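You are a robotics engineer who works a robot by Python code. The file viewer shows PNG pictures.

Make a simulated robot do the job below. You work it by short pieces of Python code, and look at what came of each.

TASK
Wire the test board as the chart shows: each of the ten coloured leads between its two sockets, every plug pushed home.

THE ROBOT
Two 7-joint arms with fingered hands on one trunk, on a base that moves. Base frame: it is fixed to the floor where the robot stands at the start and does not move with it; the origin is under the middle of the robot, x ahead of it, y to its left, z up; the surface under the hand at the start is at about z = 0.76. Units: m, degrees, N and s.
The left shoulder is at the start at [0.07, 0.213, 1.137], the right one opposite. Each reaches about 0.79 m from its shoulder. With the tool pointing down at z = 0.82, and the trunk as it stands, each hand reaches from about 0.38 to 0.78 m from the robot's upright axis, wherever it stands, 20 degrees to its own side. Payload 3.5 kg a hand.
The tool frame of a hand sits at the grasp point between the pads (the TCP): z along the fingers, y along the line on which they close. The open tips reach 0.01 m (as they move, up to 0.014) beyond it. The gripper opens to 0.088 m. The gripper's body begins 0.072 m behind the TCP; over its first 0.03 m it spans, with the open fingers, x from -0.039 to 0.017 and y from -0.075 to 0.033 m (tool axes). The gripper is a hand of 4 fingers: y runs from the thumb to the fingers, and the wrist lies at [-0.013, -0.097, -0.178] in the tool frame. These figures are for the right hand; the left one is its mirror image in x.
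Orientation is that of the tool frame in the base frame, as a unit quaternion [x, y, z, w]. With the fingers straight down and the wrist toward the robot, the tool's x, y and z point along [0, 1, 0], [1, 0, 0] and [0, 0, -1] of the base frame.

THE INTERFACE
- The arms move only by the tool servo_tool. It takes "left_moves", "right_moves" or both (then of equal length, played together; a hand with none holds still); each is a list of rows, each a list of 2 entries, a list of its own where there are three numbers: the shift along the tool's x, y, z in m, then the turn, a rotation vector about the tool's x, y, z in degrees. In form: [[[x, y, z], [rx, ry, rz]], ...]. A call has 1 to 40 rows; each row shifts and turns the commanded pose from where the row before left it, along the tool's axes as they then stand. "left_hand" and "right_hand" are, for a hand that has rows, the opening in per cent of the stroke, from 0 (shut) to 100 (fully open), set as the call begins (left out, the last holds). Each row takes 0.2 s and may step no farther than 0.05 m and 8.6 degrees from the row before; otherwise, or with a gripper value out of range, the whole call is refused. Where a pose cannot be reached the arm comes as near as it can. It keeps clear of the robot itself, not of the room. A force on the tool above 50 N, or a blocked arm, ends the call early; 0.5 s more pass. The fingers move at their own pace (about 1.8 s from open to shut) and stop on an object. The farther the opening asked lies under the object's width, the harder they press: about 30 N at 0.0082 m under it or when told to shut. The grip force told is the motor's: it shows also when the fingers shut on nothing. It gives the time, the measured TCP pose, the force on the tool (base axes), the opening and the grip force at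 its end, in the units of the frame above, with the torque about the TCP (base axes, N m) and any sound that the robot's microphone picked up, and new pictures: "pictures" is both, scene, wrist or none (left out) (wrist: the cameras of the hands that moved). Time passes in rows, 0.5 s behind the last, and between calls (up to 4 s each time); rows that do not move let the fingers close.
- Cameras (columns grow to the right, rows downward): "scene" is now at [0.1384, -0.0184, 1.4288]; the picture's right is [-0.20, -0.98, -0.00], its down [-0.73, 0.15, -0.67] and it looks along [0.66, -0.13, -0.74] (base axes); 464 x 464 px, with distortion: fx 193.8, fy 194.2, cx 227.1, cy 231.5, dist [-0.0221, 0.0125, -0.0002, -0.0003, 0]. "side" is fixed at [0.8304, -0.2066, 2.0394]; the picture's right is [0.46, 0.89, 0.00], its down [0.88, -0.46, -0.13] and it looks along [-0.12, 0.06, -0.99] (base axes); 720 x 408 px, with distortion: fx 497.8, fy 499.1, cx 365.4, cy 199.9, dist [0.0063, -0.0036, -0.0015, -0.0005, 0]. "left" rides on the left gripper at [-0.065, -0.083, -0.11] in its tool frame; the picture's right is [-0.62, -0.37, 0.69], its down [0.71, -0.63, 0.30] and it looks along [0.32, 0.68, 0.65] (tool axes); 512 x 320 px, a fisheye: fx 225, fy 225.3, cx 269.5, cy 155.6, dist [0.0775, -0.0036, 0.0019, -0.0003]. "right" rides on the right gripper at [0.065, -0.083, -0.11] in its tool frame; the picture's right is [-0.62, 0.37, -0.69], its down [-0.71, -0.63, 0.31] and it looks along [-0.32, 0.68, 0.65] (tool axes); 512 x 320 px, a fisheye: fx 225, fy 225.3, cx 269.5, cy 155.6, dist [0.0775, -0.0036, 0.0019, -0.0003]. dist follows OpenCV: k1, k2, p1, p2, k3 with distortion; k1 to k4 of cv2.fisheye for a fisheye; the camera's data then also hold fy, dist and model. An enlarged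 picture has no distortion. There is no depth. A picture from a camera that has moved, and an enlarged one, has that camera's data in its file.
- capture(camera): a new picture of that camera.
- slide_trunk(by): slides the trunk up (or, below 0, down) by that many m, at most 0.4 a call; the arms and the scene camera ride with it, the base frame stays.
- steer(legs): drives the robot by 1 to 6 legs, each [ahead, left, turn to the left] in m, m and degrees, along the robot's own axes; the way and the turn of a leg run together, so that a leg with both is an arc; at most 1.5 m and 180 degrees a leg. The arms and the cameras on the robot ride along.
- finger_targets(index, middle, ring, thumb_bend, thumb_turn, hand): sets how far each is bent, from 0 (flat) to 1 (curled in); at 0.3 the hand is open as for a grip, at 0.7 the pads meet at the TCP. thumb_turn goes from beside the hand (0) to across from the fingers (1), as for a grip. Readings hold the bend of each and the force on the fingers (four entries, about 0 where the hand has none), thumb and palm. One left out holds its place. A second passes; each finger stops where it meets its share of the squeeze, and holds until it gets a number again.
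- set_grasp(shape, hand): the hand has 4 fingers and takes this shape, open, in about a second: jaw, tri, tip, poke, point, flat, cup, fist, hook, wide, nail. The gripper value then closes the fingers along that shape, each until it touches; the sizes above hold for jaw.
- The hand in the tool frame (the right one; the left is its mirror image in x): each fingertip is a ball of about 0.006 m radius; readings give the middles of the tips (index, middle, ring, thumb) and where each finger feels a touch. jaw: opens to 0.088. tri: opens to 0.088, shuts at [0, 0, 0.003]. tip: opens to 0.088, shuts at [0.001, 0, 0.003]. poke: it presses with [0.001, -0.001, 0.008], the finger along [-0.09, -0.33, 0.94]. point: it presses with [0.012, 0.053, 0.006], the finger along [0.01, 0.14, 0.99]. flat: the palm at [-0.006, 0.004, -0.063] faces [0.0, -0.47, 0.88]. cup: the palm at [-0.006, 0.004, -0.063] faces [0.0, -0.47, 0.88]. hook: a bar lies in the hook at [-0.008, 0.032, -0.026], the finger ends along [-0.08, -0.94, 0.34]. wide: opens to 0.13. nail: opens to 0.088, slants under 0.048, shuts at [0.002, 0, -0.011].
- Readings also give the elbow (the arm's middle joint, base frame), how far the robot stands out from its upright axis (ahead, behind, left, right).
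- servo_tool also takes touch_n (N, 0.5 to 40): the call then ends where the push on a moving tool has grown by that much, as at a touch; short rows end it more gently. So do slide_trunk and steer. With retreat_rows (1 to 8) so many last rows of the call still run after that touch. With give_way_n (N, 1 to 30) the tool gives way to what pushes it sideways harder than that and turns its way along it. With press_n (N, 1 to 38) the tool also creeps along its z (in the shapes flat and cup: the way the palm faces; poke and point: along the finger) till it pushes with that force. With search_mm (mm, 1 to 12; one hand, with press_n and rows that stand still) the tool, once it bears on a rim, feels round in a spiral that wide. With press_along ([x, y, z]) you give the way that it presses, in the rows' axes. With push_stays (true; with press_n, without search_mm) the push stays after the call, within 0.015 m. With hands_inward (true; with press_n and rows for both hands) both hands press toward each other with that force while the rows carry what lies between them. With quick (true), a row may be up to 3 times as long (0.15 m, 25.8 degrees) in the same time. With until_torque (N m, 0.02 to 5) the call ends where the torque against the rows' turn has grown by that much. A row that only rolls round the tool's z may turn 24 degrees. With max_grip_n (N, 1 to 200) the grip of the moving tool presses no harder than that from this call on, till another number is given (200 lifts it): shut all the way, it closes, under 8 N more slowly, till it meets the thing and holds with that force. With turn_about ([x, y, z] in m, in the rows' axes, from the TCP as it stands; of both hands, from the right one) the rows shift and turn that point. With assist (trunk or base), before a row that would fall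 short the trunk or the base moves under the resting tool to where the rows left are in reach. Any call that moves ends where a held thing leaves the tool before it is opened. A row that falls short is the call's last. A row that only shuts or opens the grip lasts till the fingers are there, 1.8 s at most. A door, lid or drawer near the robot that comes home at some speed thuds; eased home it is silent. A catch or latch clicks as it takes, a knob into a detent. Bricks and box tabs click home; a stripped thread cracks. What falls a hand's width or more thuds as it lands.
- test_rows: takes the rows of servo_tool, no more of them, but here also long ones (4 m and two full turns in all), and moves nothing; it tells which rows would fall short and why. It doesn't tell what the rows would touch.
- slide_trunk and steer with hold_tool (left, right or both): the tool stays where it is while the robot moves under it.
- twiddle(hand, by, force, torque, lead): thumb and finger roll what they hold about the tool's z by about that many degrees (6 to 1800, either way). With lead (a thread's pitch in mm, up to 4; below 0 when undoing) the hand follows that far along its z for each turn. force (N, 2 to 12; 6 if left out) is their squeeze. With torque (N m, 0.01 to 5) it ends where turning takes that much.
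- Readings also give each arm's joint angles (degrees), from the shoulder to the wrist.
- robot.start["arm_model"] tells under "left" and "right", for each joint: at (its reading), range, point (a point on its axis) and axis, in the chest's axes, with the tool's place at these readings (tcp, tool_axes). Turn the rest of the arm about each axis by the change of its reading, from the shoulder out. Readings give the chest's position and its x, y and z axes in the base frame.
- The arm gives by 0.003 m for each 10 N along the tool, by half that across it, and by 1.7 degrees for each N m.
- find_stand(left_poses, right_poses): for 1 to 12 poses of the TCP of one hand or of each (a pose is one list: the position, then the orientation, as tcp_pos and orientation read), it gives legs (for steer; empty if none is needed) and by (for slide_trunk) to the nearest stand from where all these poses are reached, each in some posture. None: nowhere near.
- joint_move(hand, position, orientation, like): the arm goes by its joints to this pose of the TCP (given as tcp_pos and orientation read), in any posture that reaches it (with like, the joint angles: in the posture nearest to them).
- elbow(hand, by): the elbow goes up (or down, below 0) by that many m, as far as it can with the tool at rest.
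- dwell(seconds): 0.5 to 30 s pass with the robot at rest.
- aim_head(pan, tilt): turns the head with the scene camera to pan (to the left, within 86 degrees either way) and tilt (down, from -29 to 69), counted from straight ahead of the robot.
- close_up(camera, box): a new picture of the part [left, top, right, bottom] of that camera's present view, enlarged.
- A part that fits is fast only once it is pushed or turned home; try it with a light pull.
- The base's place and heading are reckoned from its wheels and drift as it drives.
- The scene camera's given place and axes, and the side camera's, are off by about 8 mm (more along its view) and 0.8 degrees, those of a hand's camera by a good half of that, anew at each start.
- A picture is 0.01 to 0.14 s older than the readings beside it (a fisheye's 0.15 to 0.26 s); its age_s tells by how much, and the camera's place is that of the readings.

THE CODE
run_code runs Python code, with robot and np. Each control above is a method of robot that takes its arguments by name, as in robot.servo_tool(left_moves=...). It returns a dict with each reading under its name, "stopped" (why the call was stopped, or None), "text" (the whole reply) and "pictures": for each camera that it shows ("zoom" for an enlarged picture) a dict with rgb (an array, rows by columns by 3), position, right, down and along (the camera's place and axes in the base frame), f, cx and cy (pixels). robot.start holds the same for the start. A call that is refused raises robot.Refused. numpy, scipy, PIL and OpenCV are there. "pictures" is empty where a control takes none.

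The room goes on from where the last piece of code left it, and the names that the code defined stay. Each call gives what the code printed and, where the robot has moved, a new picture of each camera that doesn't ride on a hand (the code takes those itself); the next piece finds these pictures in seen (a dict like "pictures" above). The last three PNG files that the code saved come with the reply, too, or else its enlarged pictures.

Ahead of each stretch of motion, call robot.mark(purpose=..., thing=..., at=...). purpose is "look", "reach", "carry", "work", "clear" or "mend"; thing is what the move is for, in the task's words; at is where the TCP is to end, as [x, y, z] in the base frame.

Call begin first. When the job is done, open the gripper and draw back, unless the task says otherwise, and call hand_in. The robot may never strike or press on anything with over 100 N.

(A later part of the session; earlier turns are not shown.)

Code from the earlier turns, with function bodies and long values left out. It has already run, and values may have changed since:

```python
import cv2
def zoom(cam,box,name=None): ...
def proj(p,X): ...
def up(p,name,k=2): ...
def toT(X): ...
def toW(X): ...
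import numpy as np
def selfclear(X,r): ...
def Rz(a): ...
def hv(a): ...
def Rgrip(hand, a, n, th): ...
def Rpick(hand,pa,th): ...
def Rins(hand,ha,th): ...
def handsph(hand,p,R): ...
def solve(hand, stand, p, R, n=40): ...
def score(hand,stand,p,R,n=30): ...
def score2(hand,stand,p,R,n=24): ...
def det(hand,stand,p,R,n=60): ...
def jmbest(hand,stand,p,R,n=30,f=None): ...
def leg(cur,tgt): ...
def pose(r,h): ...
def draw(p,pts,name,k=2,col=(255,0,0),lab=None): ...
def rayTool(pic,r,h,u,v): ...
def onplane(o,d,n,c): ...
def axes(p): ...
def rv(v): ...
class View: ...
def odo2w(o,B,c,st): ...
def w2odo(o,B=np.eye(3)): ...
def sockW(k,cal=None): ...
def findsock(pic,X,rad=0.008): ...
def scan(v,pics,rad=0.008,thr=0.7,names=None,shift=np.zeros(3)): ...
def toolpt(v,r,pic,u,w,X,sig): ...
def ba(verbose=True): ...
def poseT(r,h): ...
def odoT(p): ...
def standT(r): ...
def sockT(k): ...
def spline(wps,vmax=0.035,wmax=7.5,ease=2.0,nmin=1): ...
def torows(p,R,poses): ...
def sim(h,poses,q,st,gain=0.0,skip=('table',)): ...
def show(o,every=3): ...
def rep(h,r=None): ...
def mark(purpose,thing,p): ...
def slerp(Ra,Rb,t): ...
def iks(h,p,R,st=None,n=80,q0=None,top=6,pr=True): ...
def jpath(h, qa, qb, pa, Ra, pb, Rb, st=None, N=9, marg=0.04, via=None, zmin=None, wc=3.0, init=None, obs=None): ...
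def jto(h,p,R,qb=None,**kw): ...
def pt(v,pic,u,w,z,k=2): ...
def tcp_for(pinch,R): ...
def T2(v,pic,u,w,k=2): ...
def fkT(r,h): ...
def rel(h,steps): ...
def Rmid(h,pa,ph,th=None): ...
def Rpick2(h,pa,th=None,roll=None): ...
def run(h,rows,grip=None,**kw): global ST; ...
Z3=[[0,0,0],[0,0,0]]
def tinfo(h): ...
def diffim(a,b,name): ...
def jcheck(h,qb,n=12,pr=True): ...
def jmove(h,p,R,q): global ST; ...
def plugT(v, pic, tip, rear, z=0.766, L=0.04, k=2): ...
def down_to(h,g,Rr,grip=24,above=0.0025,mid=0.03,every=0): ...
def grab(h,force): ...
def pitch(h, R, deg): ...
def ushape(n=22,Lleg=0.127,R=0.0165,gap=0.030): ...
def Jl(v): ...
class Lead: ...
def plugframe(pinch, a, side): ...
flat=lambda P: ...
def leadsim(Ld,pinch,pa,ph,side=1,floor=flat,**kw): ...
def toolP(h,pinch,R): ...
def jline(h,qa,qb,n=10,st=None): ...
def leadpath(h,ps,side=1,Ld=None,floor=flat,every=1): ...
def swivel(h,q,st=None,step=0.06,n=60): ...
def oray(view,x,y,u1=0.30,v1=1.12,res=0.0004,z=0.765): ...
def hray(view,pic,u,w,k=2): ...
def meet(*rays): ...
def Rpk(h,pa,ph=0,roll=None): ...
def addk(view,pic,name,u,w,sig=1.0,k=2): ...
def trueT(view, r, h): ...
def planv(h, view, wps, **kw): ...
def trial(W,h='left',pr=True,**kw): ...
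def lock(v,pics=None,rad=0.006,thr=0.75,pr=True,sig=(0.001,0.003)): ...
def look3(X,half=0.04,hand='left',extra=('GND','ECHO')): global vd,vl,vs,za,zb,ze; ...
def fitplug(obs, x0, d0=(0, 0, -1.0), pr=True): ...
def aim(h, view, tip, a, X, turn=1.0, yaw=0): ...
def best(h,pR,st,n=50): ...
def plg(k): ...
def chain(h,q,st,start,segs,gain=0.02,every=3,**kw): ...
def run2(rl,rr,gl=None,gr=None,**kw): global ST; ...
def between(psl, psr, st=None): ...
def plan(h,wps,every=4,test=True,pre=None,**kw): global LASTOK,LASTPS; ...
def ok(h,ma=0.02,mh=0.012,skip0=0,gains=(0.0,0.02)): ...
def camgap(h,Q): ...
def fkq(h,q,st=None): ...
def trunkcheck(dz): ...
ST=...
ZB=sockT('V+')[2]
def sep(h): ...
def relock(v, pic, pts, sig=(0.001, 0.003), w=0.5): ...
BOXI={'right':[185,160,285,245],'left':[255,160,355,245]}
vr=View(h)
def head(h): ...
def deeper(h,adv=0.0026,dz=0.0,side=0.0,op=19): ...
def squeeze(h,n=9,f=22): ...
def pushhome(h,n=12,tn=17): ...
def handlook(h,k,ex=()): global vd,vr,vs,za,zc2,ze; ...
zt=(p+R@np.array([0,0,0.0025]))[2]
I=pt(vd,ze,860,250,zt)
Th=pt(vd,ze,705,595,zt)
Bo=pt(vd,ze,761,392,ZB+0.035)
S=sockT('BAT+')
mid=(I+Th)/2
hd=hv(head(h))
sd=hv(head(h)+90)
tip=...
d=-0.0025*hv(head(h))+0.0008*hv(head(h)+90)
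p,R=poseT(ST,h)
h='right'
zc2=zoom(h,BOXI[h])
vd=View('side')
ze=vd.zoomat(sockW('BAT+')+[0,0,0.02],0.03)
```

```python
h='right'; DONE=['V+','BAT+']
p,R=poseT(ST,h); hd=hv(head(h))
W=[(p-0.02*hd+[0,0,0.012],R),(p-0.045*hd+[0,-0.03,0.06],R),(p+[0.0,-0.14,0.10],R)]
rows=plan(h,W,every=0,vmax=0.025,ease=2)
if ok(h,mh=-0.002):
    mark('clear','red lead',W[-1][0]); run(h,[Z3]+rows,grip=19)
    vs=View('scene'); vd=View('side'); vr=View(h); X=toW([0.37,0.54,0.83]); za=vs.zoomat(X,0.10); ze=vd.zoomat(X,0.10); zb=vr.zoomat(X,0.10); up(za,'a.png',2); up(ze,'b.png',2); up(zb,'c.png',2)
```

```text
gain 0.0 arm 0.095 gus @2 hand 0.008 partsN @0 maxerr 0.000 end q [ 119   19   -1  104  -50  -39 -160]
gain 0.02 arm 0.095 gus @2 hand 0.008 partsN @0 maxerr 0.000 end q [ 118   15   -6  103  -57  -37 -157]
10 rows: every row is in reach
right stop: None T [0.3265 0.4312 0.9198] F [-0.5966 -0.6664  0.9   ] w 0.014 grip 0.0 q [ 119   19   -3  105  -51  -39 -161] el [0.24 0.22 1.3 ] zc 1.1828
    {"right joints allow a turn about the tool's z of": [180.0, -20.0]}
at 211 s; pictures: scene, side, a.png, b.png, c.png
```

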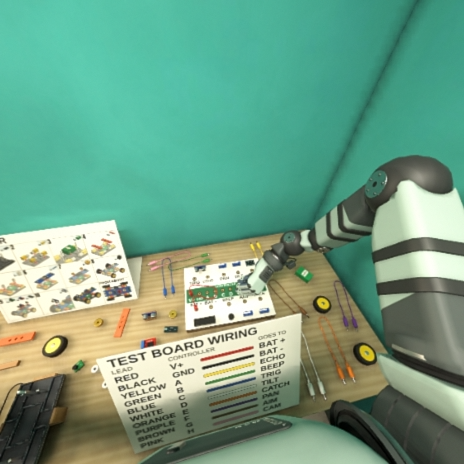

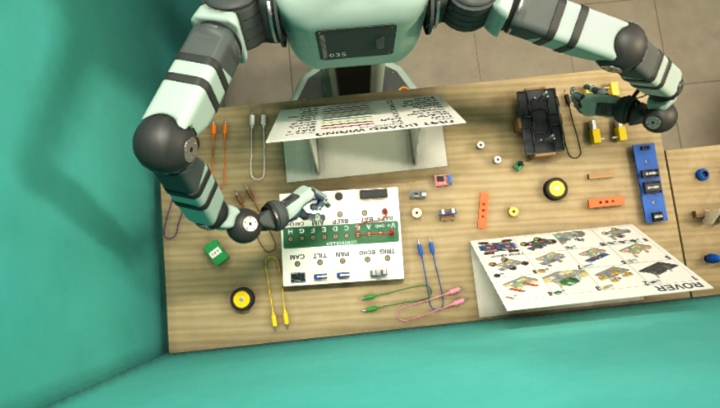

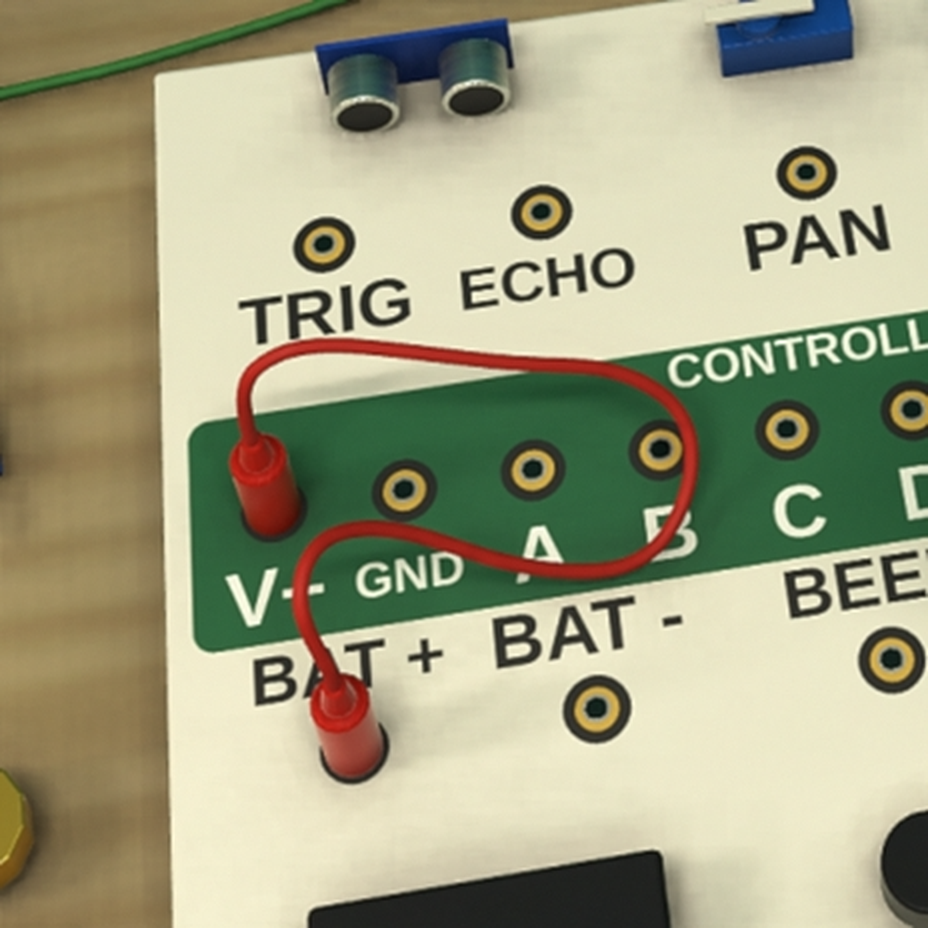

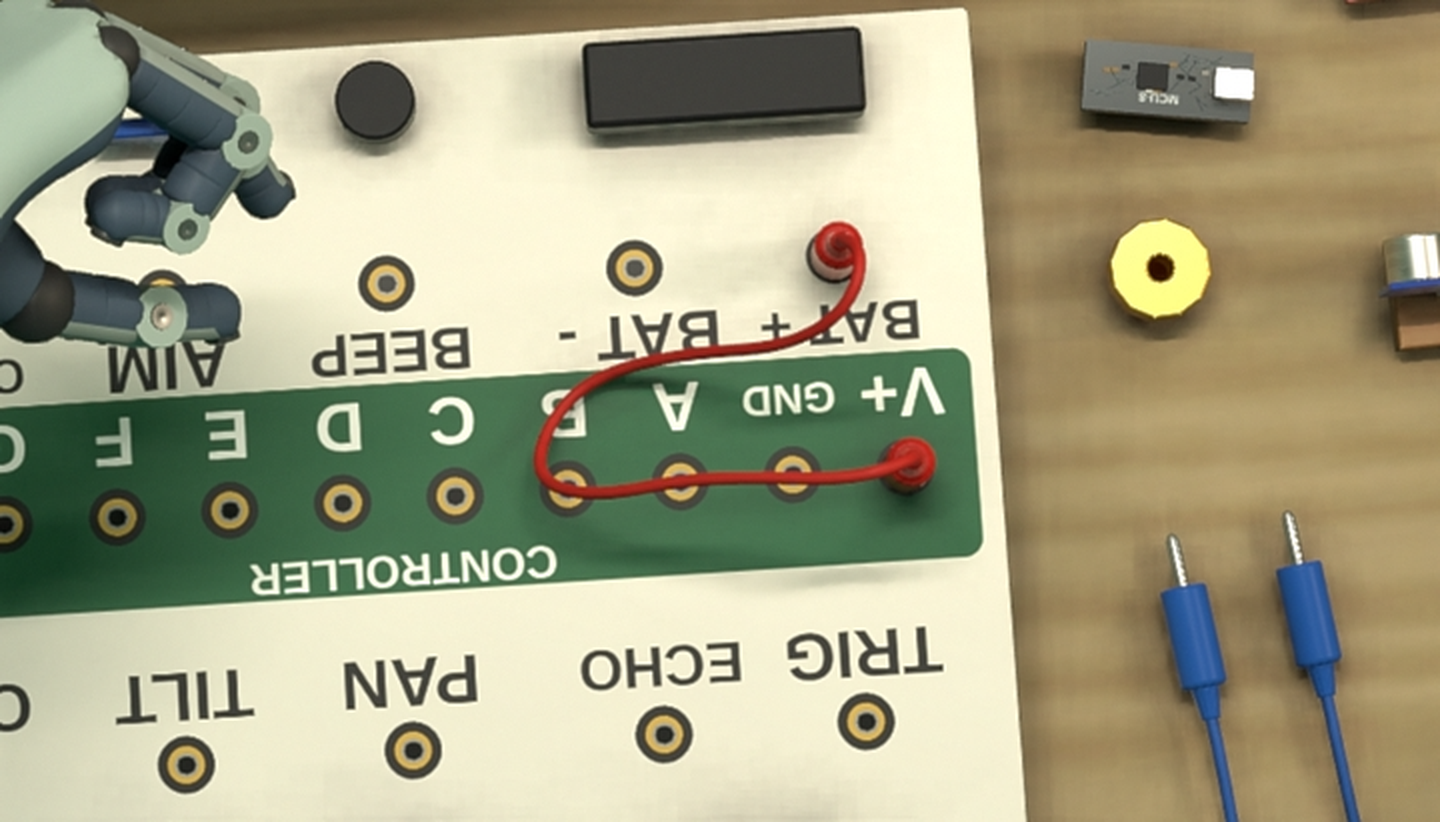

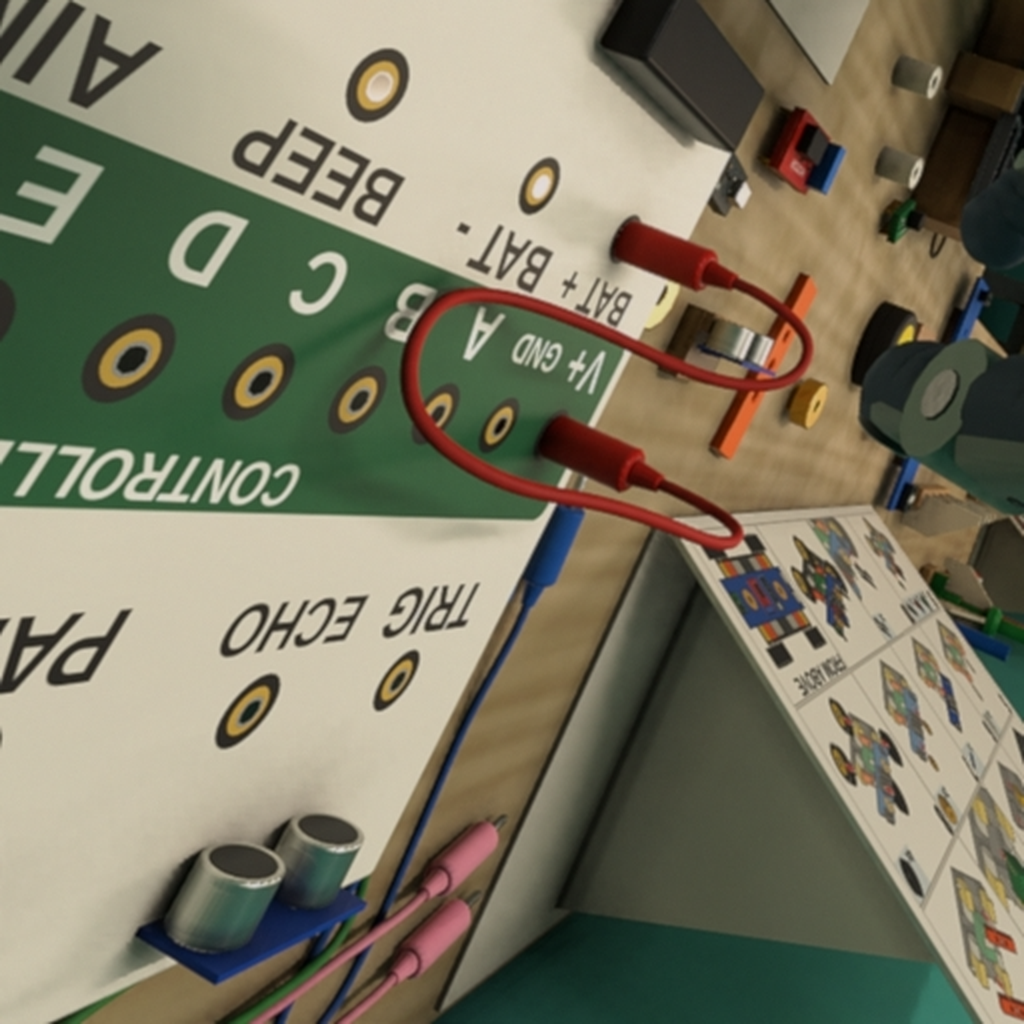

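```python
for v in (vs,vd,vr): lock(v)
print('end',meet(hray(vs,za,692,462),hray(vd,ze,541,462)),meet(hray(vd,ze,541,462),hray(vr,zb,410,360)))
print('far leg at A',meet(hray(vs,za,520,366),hray(vd,ze,680,481)),'near leg',meet(hray(vs,za,540,568),hray(vd,ze,660,360)))
print('tops',meet(hray(vr,zb,740,538),hray(vd,ze,860,473)),meet(hray(vr,zb,808,352),hray(vd,ze,835,320)))
for k,o_ in (('V+',((258,464),(910,462),(625,470))),('BAT+',((340,708),(838,246),(702,268)))):
    X,e=meet(hray(vs,za,*o_[0]),hray(vd,ze,*o_[1]),hray(vr,zb,*o_[2])); print(k,'rear over socket',X-sockT(k),e)
```

```text
scene locked on ['GND', 'A', 'B', 'C', 'BAT-', 'BEEP', 'TRIG', 'ECHO', 'PAN'] err mm 0.05 d [-0.2 -0.   0.1] [-0.02  0.01 -0.01]
side locked on ['C', 'D', 'E', 'F', 'BAT-', 'BEEP', 'TRIG', 'ECHO', 'PAN', 'TILT'] err mm 0.06 d [ 0.  -0.   0.3] [-0.   -0.    0.03]
right locked on ['GND', 'A', 'B', 'C', 'D', 'BEEP', 'TRIG', 'ECHO'] err mm 0.11 d [1.8 1.  1. ] [ 0.11 -0.04 -0.15]
end (array([0.3745, 0.495 , 0.803 ]), np.float64(0.0001)) (array([0.3725, 0.4955, 0.8067]), np.float64(0.0023))
far leg at A (array([0.3847, 0.5281, 0.8414]), np.float64(0.0001)) near leg (array([0.3531, 0.5284, 0.8135]), np.float64(0.0017))
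tops (array([0.3872, 0.5704, 0.8618]), np.float64(0.0009)) (array([0.3454, 0.5684, 0.859 ]), np.float64(0.006))
V+ rear over socket [0.0002 0.     0.0234] 0.0005
BAT+ rear over socket [-0.0002  0.0001  0.0237] 0.0005
at 211 s; pictures: none, as the robot has not moved
```

```python
src='''
HUE=dict(red=(0,10),orange=(12,7),yellow=(26,6),green=(62,14),blue=(108,12),purple=(138,14),pink=(170,10),brown=(12,7))
def cmask(pic,col):
    H=cv2.cvtColor(pic['rgb'],cv2.COLOR_RGB2HSV).astype(int)
    if col=='black': return (H[...,2]<62)&(H[...,1]<110)
    c,w=HUE[col]; dh=np.abs((H[...,0]-c+90)%180-90); return (dh<=w)&(H[...,1]>(60 if col=='pink' else 130))&(H[...,2]>35)
def along(v0,pic0,u,w,others,col,z0=0.76,z1=1.0):
    o,d=hray(v0,pic0,u,w); zs=np.arange(z0,z1,0.0003); P=o+((zs-o[2])/d[2])[:,None]*d; S=np.ones(len(zs))
    for v,pic in others:
        m=cv2.distanceTransform(cmask(pic,col).astype(np.uint8),cv2.DIST_L2,3); c=proj(v.fix(pic),P); H,W=m.shape; ins=(c[:,0]>0)&(c[:,0]<W-1)&(c[:,1]>0)&(c[:,1]<H-1)
        S*=np.where(ins,m[np.clip(c[:,1].round().astype(int),0,H-1),np.clip(c[:,0].round().astype(int),0,W-1)],0)
    out=[]; i=0
    while i<len(S):
        if S[i]>0:
            j=i
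            while j<len(S) and S[j]>0: j+=1
            out.append(np.round(toT((P[i:j]*S[i:j,None]).sum(0)/S[i:j].sum()),4)); i=j
        else: i+=1
    return out
'''
exec(src); open('cm.py','w').write(src)
for c in ((760,478),(680,481),(640,487),(600,493),(570,491),(550,481),(541,462),(550,428),(580,392),(620,369),(660,360)):
    print(c,along(vd,ze,*c,[(vs,za),(vr,zb)],'red',z0=0.797),along(vd,ze,*c,[(vs,za)],'red',z0=0.797))
```

```text
(760, 478) [array([0.3864, 0.547 , 0.8516])] [array([0.3864, 0.547 , 0.8517])]
(680, 481) [array([0.3848, 0.5282, 0.8429])] [array([0.3848, 0.5282, 0.8429])]
(640, 487) [array([0.385 , 0.5186, 0.8378])] [array([0.385 , 0.5186, 0.8378])]
(600, 493) [array([0.3851, 0.5089, 0.8303])] [array([0.3851, 0.5089, 0.8305])]
(570, 491) [array([0.3835, 0.5017, 0.824 ])] [array([0.3835, 0.5017, 0.8238])]
(550, 481) [array([0.3803, 0.497 , 0.8179])] [array([0.3796, 0.4969, 0.807 ]), array([0.3802, 0.497 , 0.8171])]
(541, 462) [array([0.375 , 0.4952, 0.811 ])] [array([0.375 , 0.4952, 0.8107])]
(550, 428) [array([0.3664, 0.4981, 0.8043]), array([0.3692, 0.4985, 0.844 ]), array([0.3695, 0.4985, 0.8489])] [array([0.3664, 0.4981, 0.8038]), array([0.3686, 0.4984, 0.8351]), array([0.3692, 0.4985, 0.8434]), array([0.3695, 0.4985, 0.8489])]
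(580, 392) [array([0.358 , 0.5064, 0.801 ]), array([0.3633, 0.5065, 0.8702])] [array([0.358 , 0.5064, 0.8006]), array([0.3633, 0.5065, 0.8706])]
(620, 369) [array([0.3537, 0.5168, 0.8053])] [array([0.3537, 0.5168, 0.8052]), array([0.3601, 0.5163, 0.8854])]
(660, 360) [array([0.3529, 0.5267, 0.8112])] [array([0.3529, 0.5267, 0.8112]), array([0.3594, 0.5256, 0.8915])]
at 211 s; pictures: none, as the robot has not moved
```

```python
h='right'
TIPC={'right':np.array([0.0005,-0.0003,0.0025]),'left':np.array([-0.0005,-0.0003,0.0025])}
def toolC(h,X,R): return (np.array(X,float)-R@TIPC[h],R)
gc=np.array([0.3845,0.505,0.827]); Rc=Rins(h,74,47)
W=[toolC(h,gc-0.035*Rc[:,2]+[0,0,0.008],Rc),toolC(h,gc+0.0005*Rc[:,2],Rc)]
rows=planv(h,vr,W,every=4,vmax=0.02,ease=3)
if ok(h,mh=0.005):
    mark('reach','red lead, its cord',W[-1][0]); run(h,rows)
    vr=View(h); zc2=zoom(h,BOXI[h]); vd=View('side'); ze=vd.zoomat(toW(gc),0.03); up(zc2,'b.png',2); up(ze,'c.png',2)
```

```text
gain 0.0 arm 0.080 chart @9 hand 0.027 board @9 maxerr 0.000 end q [  91   11   17   64  -49  -54 -152]
 0 [0.329 0.432 0.918] [ 118   17   -3  103  -54  -39 -158] err 0.000 arm 0.147 chart hand 0.063 gus self 0.09 el [0.25 0.23 1.29]
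 4 [0.365 0.462 0.88 ] [ 104   14    6   80  -56  -50 -152] err 0.000 arm 0.121 chart hand 0.079 partsN self 0.09 el [0.27 0.25 1.22]
 8 [0.382 0.5   0.83 ] [  91   10   14   63  -54  -53 -149] err 0.000 arm 0.080 chart hand 0.029 board self 0.08 el [0.28 0.27 1.16]
 9 [0.382 0.502 0.827] [  90   10   14   63  -54  -53 -149] err 0.000 arm 0.078 chart hand 0.027 board self 0.08 el [0.28 0.28 1.16]
gain 0.02 arm 0.078 chart @9 hand 0.027 board @9 maxerr 0.000 end q [  90   10   14   63  -54  -53 -149]
10 rows: every row is in reach
right stop: None T [0.3813 0.5017 0.8247] F [-0.6858  0.3738  0.5   ] w 0.014 grip 0.1 q [  91   11   15   66  -50  -52 -152] el [0.27 0.27 1.16] zc 1.1828
    {"right joints allow a turn about the tool's z of": [200.0, -40.0]}
at 213 s; pictures: scene, side, b.png, c.png
```

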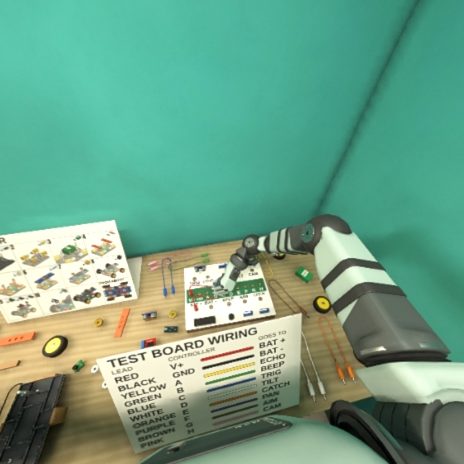

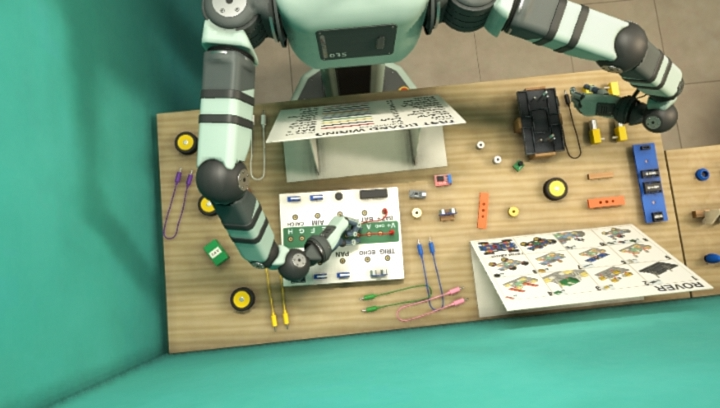

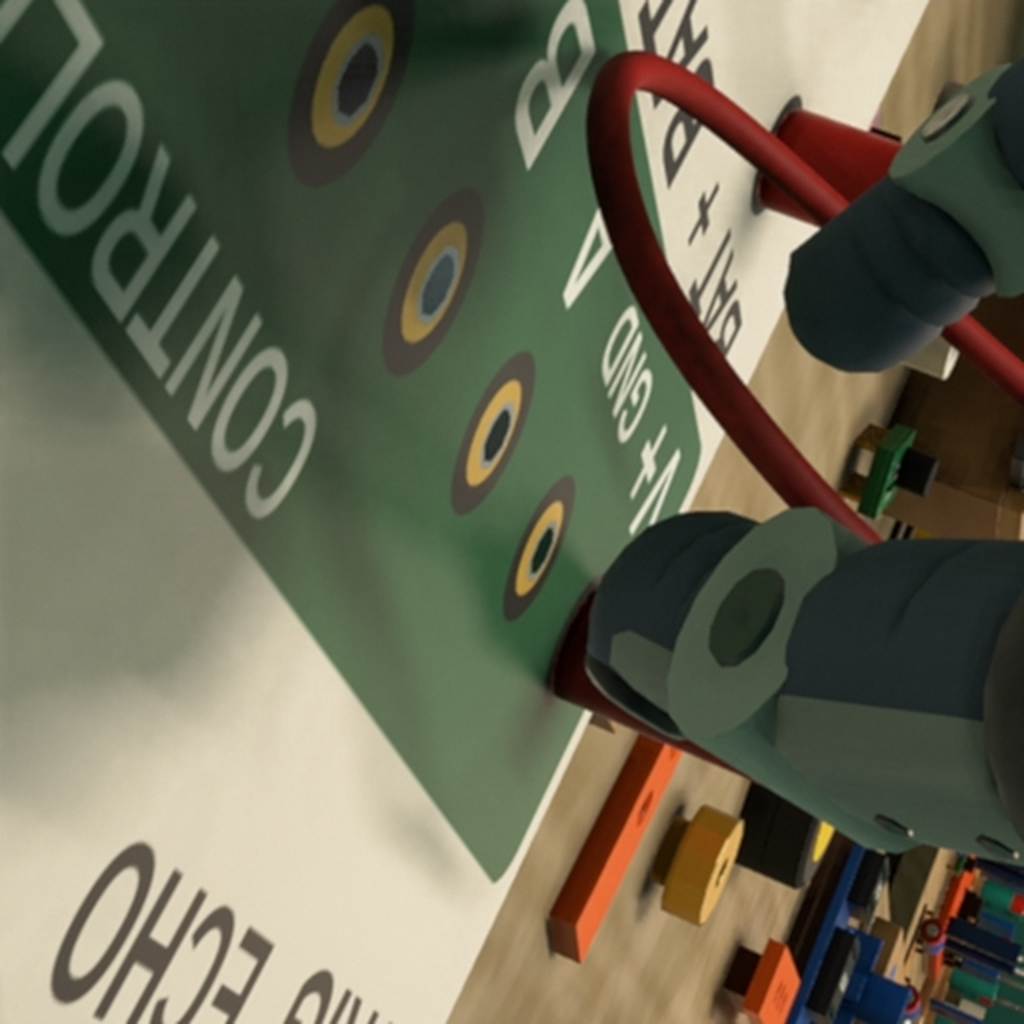

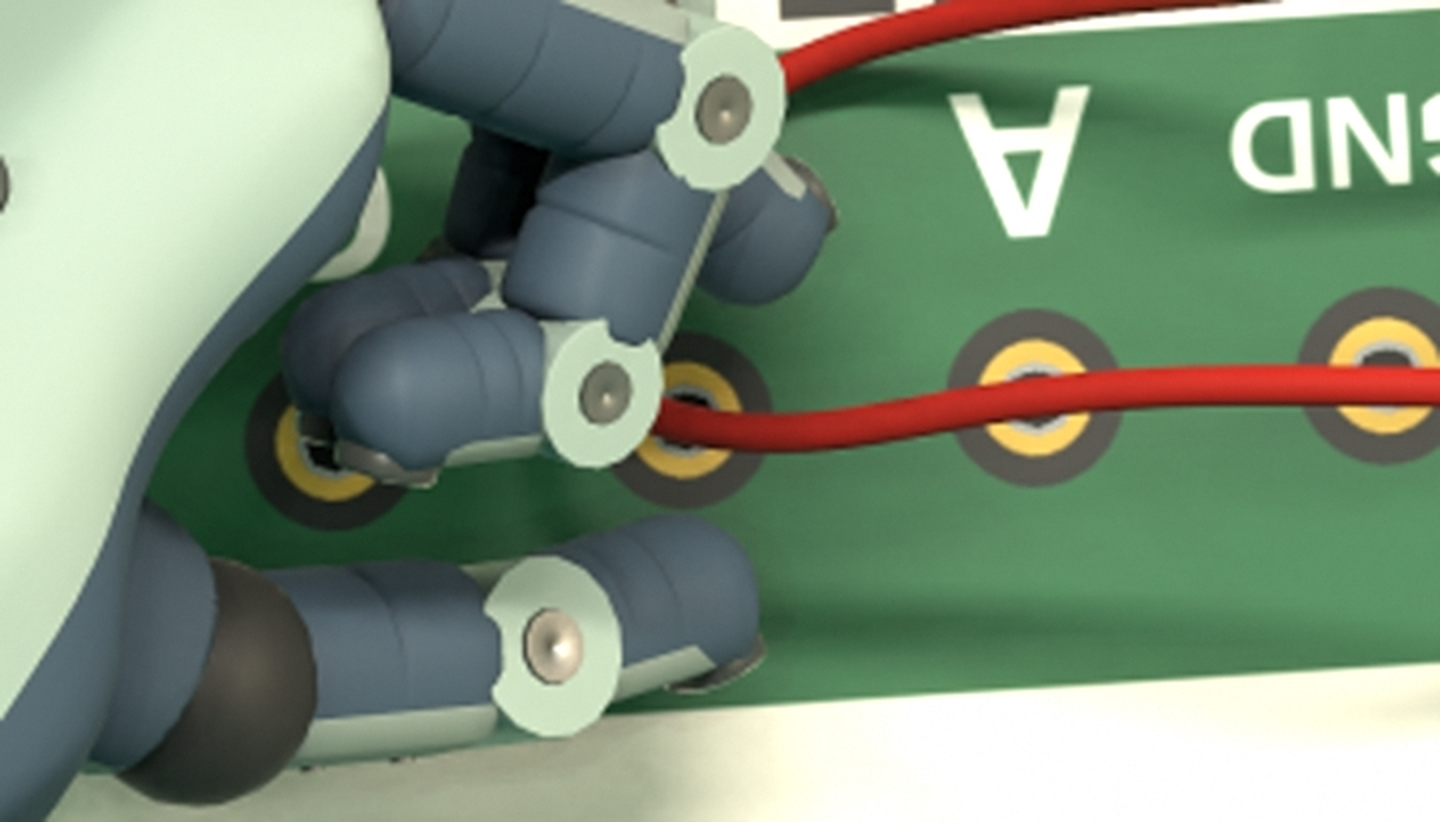

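```python
h='right'
W=[toolC(h,X,Rc) for X in ([0.379,0.52,0.87],[0.371,0.57,0.918],[0.362,0.64,0.912],[0.358,0.675,0.868])]
rows=plan(h,W,every=4,vmax=0.022,ease=2)
if ok(h,mh=0.005):
    mark('carry','red lead, its cord',W[-1][0]); run(h,[Z3]*3,grip=0,max_grip_n=4); tinfo(h); zc2=zoom(h,BOXI[h]); up(zc2,'c.png',2)
    run(h,rows); tinfo(h)
    vs=View('scene'); vd=View('side'); vr=View(h); X=toW([0.36,0.61,0.85]); za=vs.zoomat(X,0.11); ze=vd.zoomat(X,0.11); up(za,'a.png',2); up(ze,'b.png',2); up(vr.full,'c.png',2)
```

```text
gain 0.0 arm 0.082 chart @0 hand 0.029 board @0 maxerr 0.000 end q [  95   -8   25   65  -42  -42 -141]
 0 [0.381 0.503 0.83 ] [  91   10   15   65  -52  -52 -151] err 0.000 arm 0.081 chart hand 0.029 board self 0.08 el [0.28 0.27 1.16]
 4 [0.375 0.537 0.9  ] [ 104    8   16   76  -50  -49 -147] err 0.000 arm 0.118 chart hand 0.068 plugs self 0.07 el [0.28 0.29 1.23]
 8 [0.364 0.613 0.918] [ 105    1   24   77  -43  -44 -144] err 0.000 arm 0.121 chart hand 0.087 plugs self 0.06 el [0.28 0.32 1.24]
12 [0.358 0.672 0.875] [  96   -5   29   68  -35  -43 -146] err 0.000 arm 0.092 chart hand 0.053 plugs self 0.05 el [0.28 0.36 1.19]
13 [0.357 0.674 0.87 ] [  95   -5   30   67  -35  -43 -146] err 0.000 arm 0.090 chart hand 0.050 plugs self 0.04 el [0.28 0.36 1.18]
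gain 0.02 arm 0.081 chart @0 hand 0.029 board @0 maxerr 0.000 end q [  95   -5   30   67  -35  -43 -146]
14 rows: every row is in reach
right stop: None T [0.3815 0.5017 0.825 ] F [ 0.8019  0.9628 -0.1   ] w 0.0001 grip 4.1 q [  92   11   15   66  -50  -52 -153] el [0.27 0.27 1.16] zc 1.1828
    {'left_mean force': [-0.24, -0.02, 0.05], 'right_mean force': [0.07, 0.2, -0.11], "right joints allow a turn about the tool's z of": [200.0, -40.0]}
  pinch [0.3826 0.5044 0.8223] ff [0.1, 0.0, 0.0, 0.1, 0.0, 0.1] tips [0.0007, 0.0032, 0.0038] [0.0001, -0.0044, 0.0028] touch None depth None
right stop: None T [0.3579 0.6724 0.8692] F [-0.4918 -2.5609 -0.7   ] w 0.0001 grip 4.4 q [  96   -7   24   67  -42  -41 -142] el [0.28 0.37 1.18] zc 1.1829
    {"right joints allow a turn about the tool's z of": [230.0, -30.0]}
  pinch [0.359  0.6752 0.8665] ff [0.0, 0.1, 0.1, 0.0, 0.0, 0.0] tips [0.0007, 0.0032, 0.0038] [0.0005, -0.0046, 0.0032] touch None depth None
at 218 s; pictures: scene, side, a.png, b.png, c.png
```

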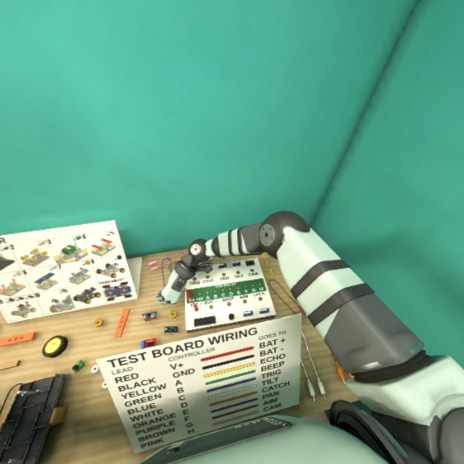

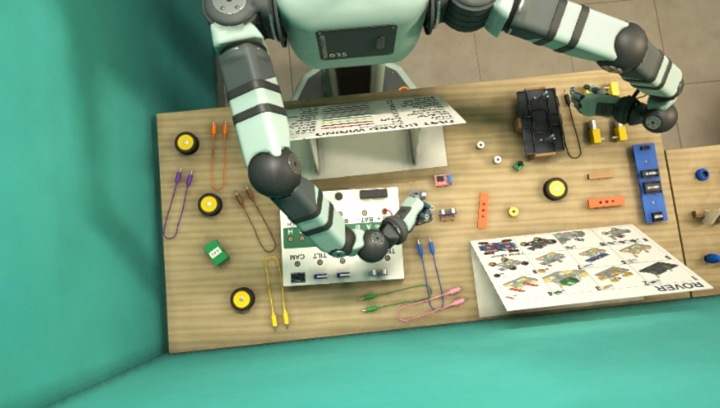

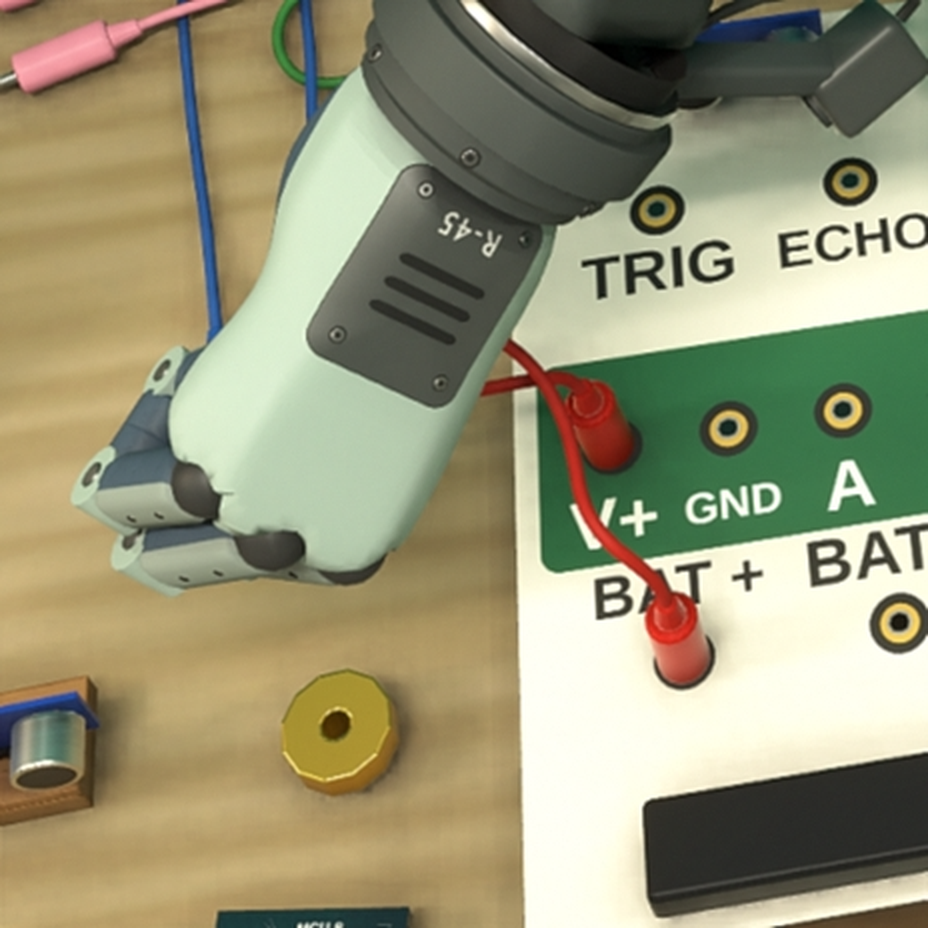

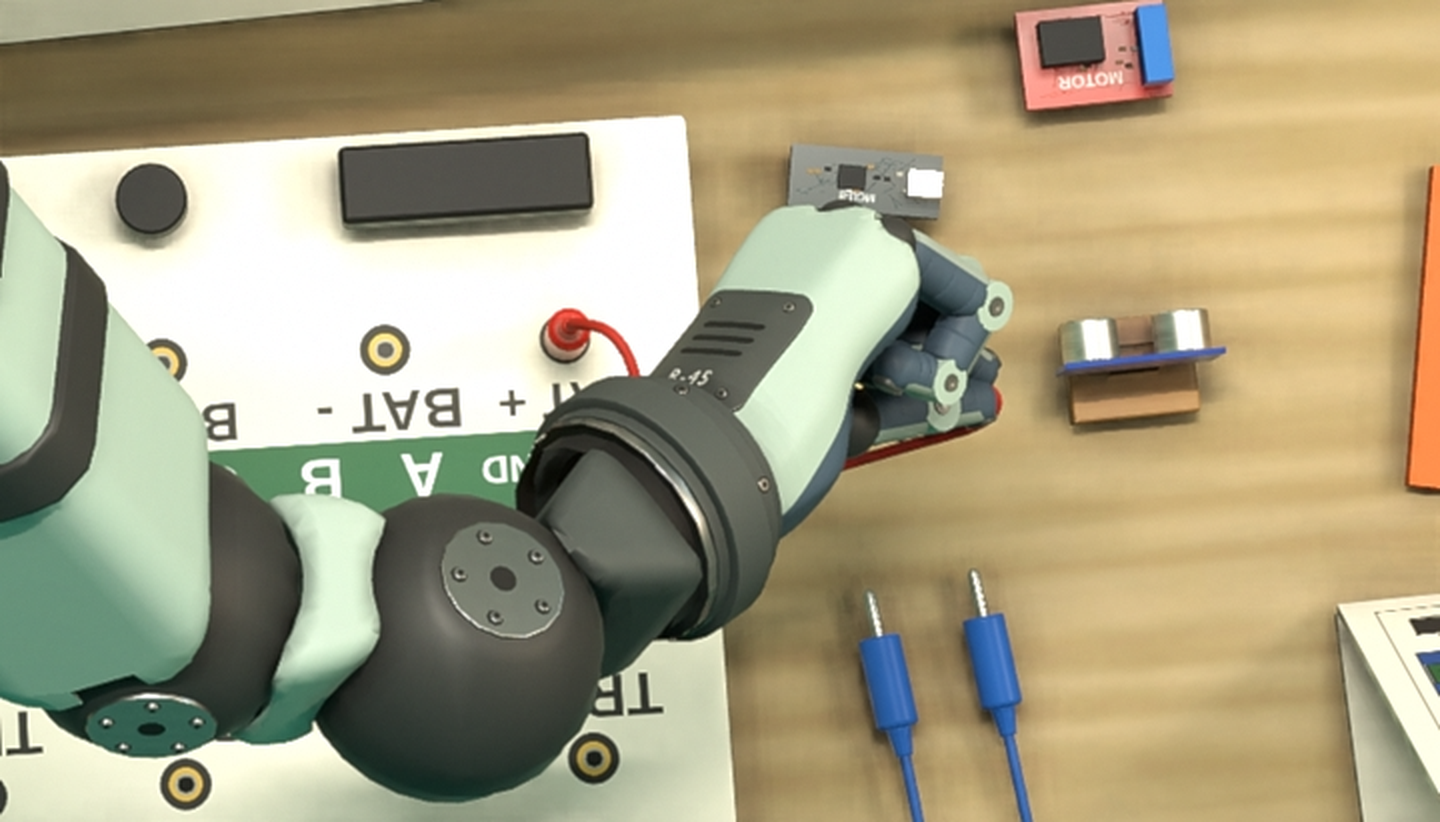

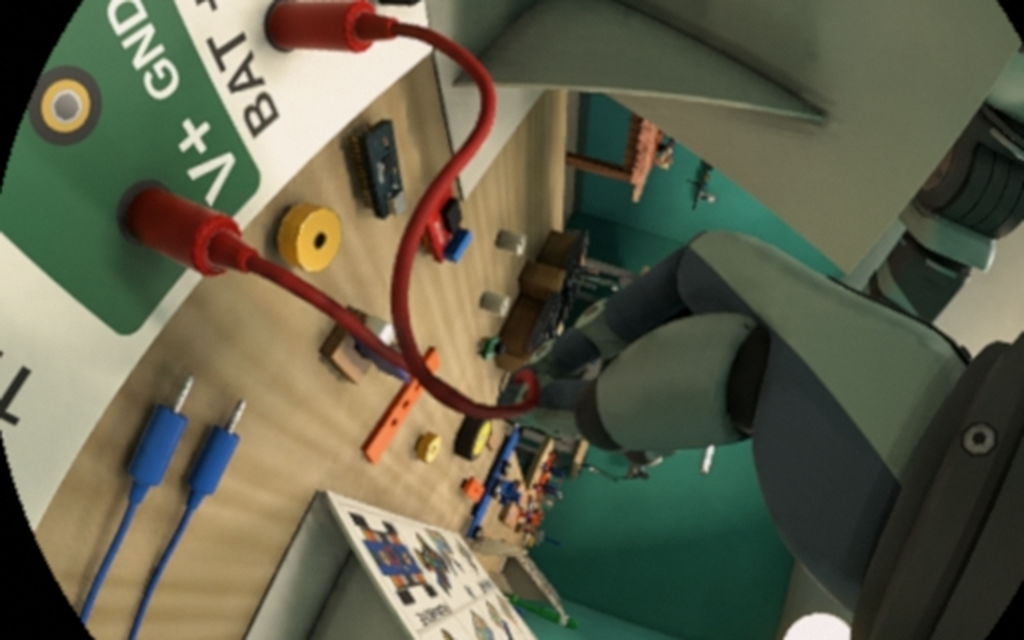

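```python
h='right'; p,R=poseT(ST,h)
W=[(p-0.012*hv(74)+[0,0,-0.002],R),(p-0.03*hv(74)+[0,0,0.02],R),(p-0.05*hv(74)+[0,0,0.07],R)]
rows=plan(h,W,every=0,vmax=0.016,ease=2)
if ok(h,mh=0.005):
    mark('clear','red lead, its cord',W[-1][0]); run(h,[Z3]+rows,grip=19)
    vs=View('scene'); vd=View('side'); vr=View(h); X=toW([0.36,0.61,0.85]); za=vs.zoomat(X,0.11); ze=vd.zoomat(X,0.11); up(za,'a.png',2); up(ze,'b.png',2); up(vr.full,'c.png',2)
```

```text
gain 0.0 arm 0.090 chart @0 hand 0.041 plugs @1 maxerr 0.000 end q [ 111   -1   22   84  -45  -40 -142]
gain 0.02 arm 0.090 chart @0 hand 0.041 plugs @1 maxerr 0.000 end q [ 110    2   27   85  -38  -42 -146]
8 rows: every row is in reach
right stop: None T [0.3437 0.6253 0.9397] F [ 0.277  -0.4281  0.8   ] w 0.0175 grip 0.2 q [ 112    0   22   86  -44  -39 -143] el [0.26 0.33 1.26] zc 1.1809
    {"right joints allow a turn about the tool's z of": [160.0, -40.0]}
at 221 s; pictures: scene, side, a.png, b.png, c.png
```

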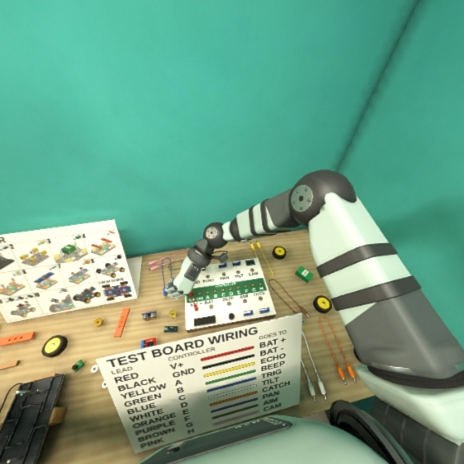

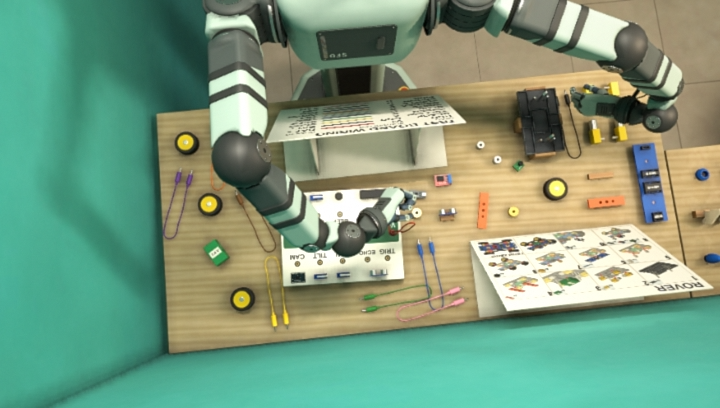

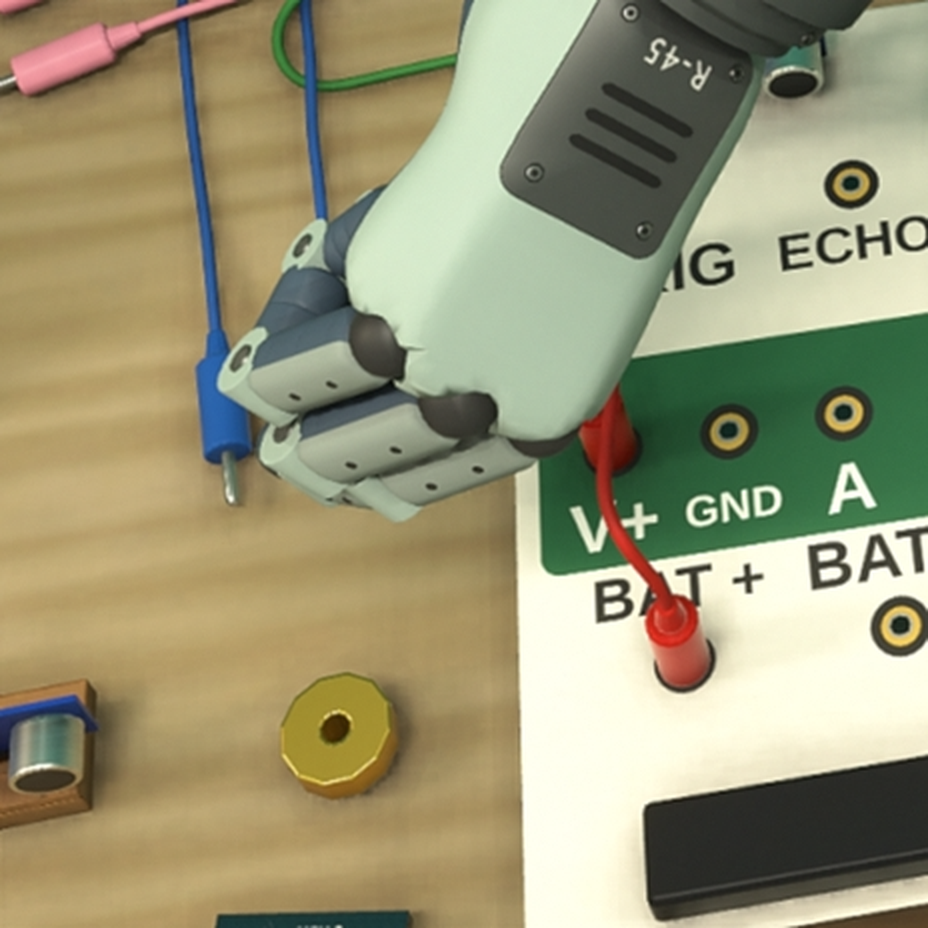

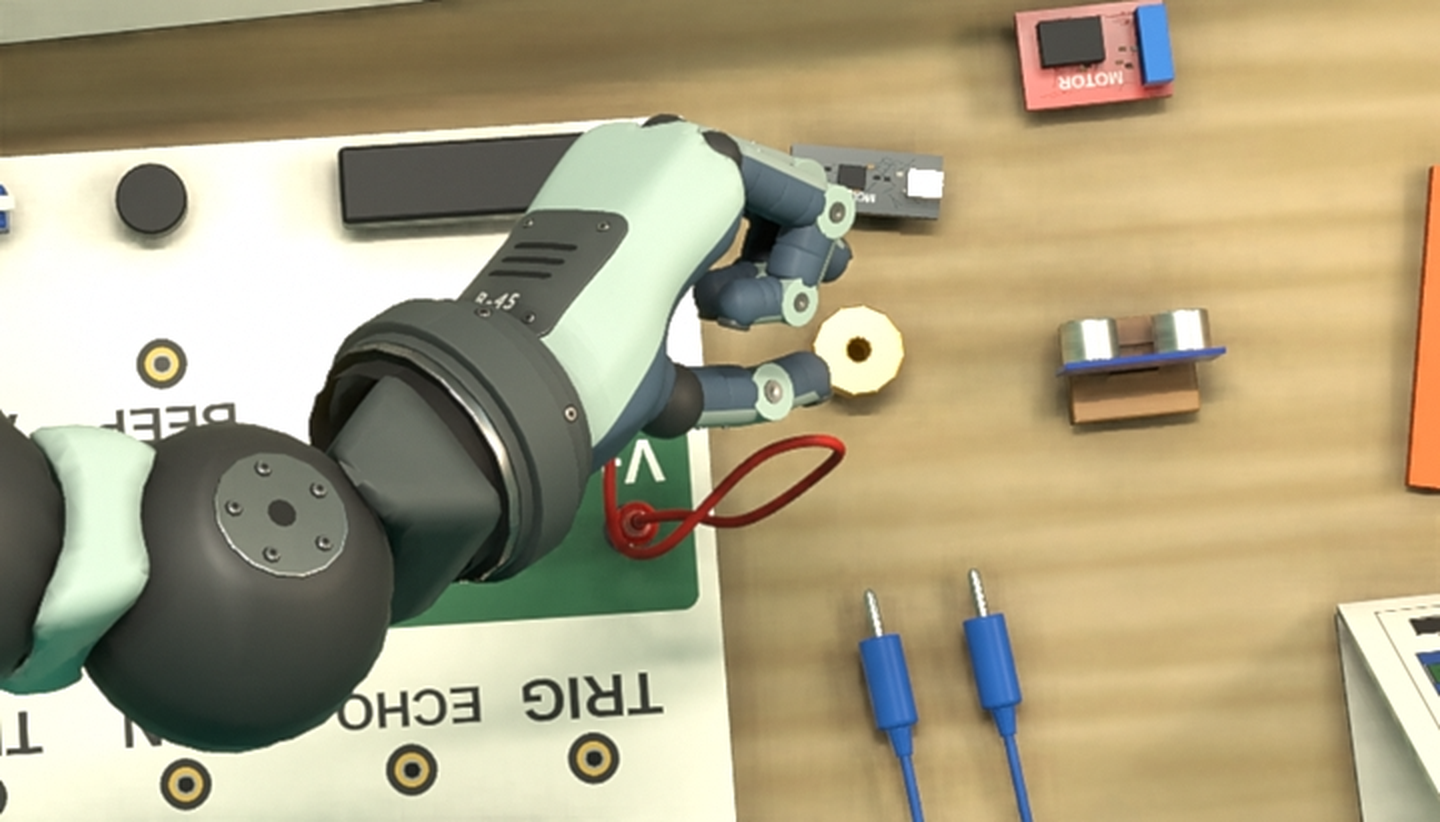

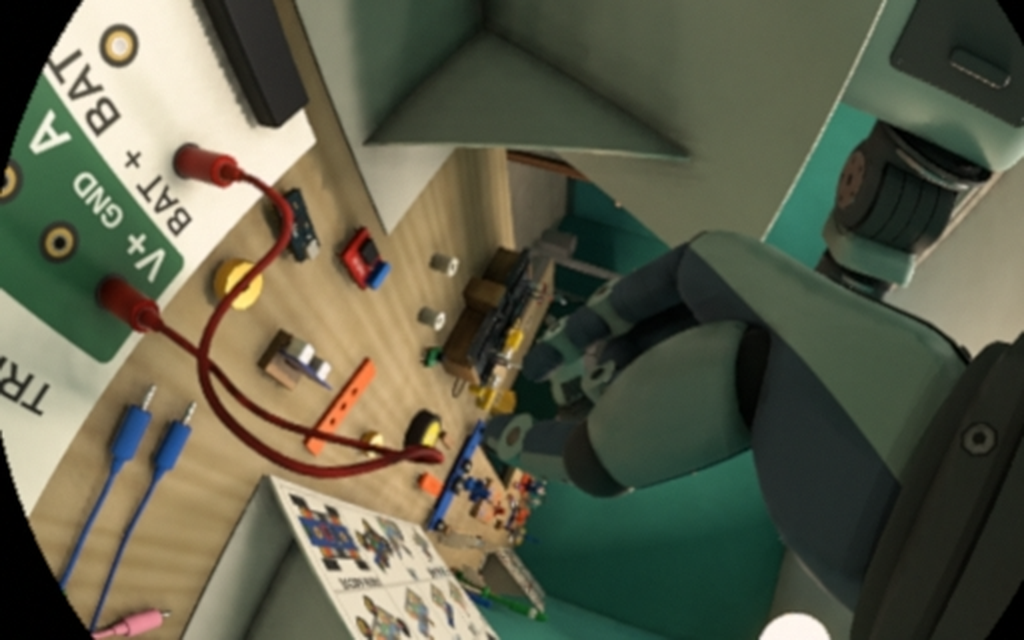

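```python
h='left'; vl=View(h); vd=View('side'); X=toW([0.075,1.088,0.766]); zb=vl.zoomat(X,0.05); ze=vd.zoomat(X,0.08); up(vl.full,'a.png',2); up(zb,'b.png',2); up(ze,'c.png',2); rep(h)
```

```text
left stop: None T [0.0772 1.0867 0.8463] F [ 0.4068 -0.4842  0.    ] w 0.0196 grip 0.2 q [ 93  66 -16  50 -55 -94 -85] el [0.1  1.02 1.16] zc 1.1809
    {"right joints allow a turn about the tool's z of": [160.0, -40.0]}
at 221 s; pictures: a.png, b.png, c.png
```

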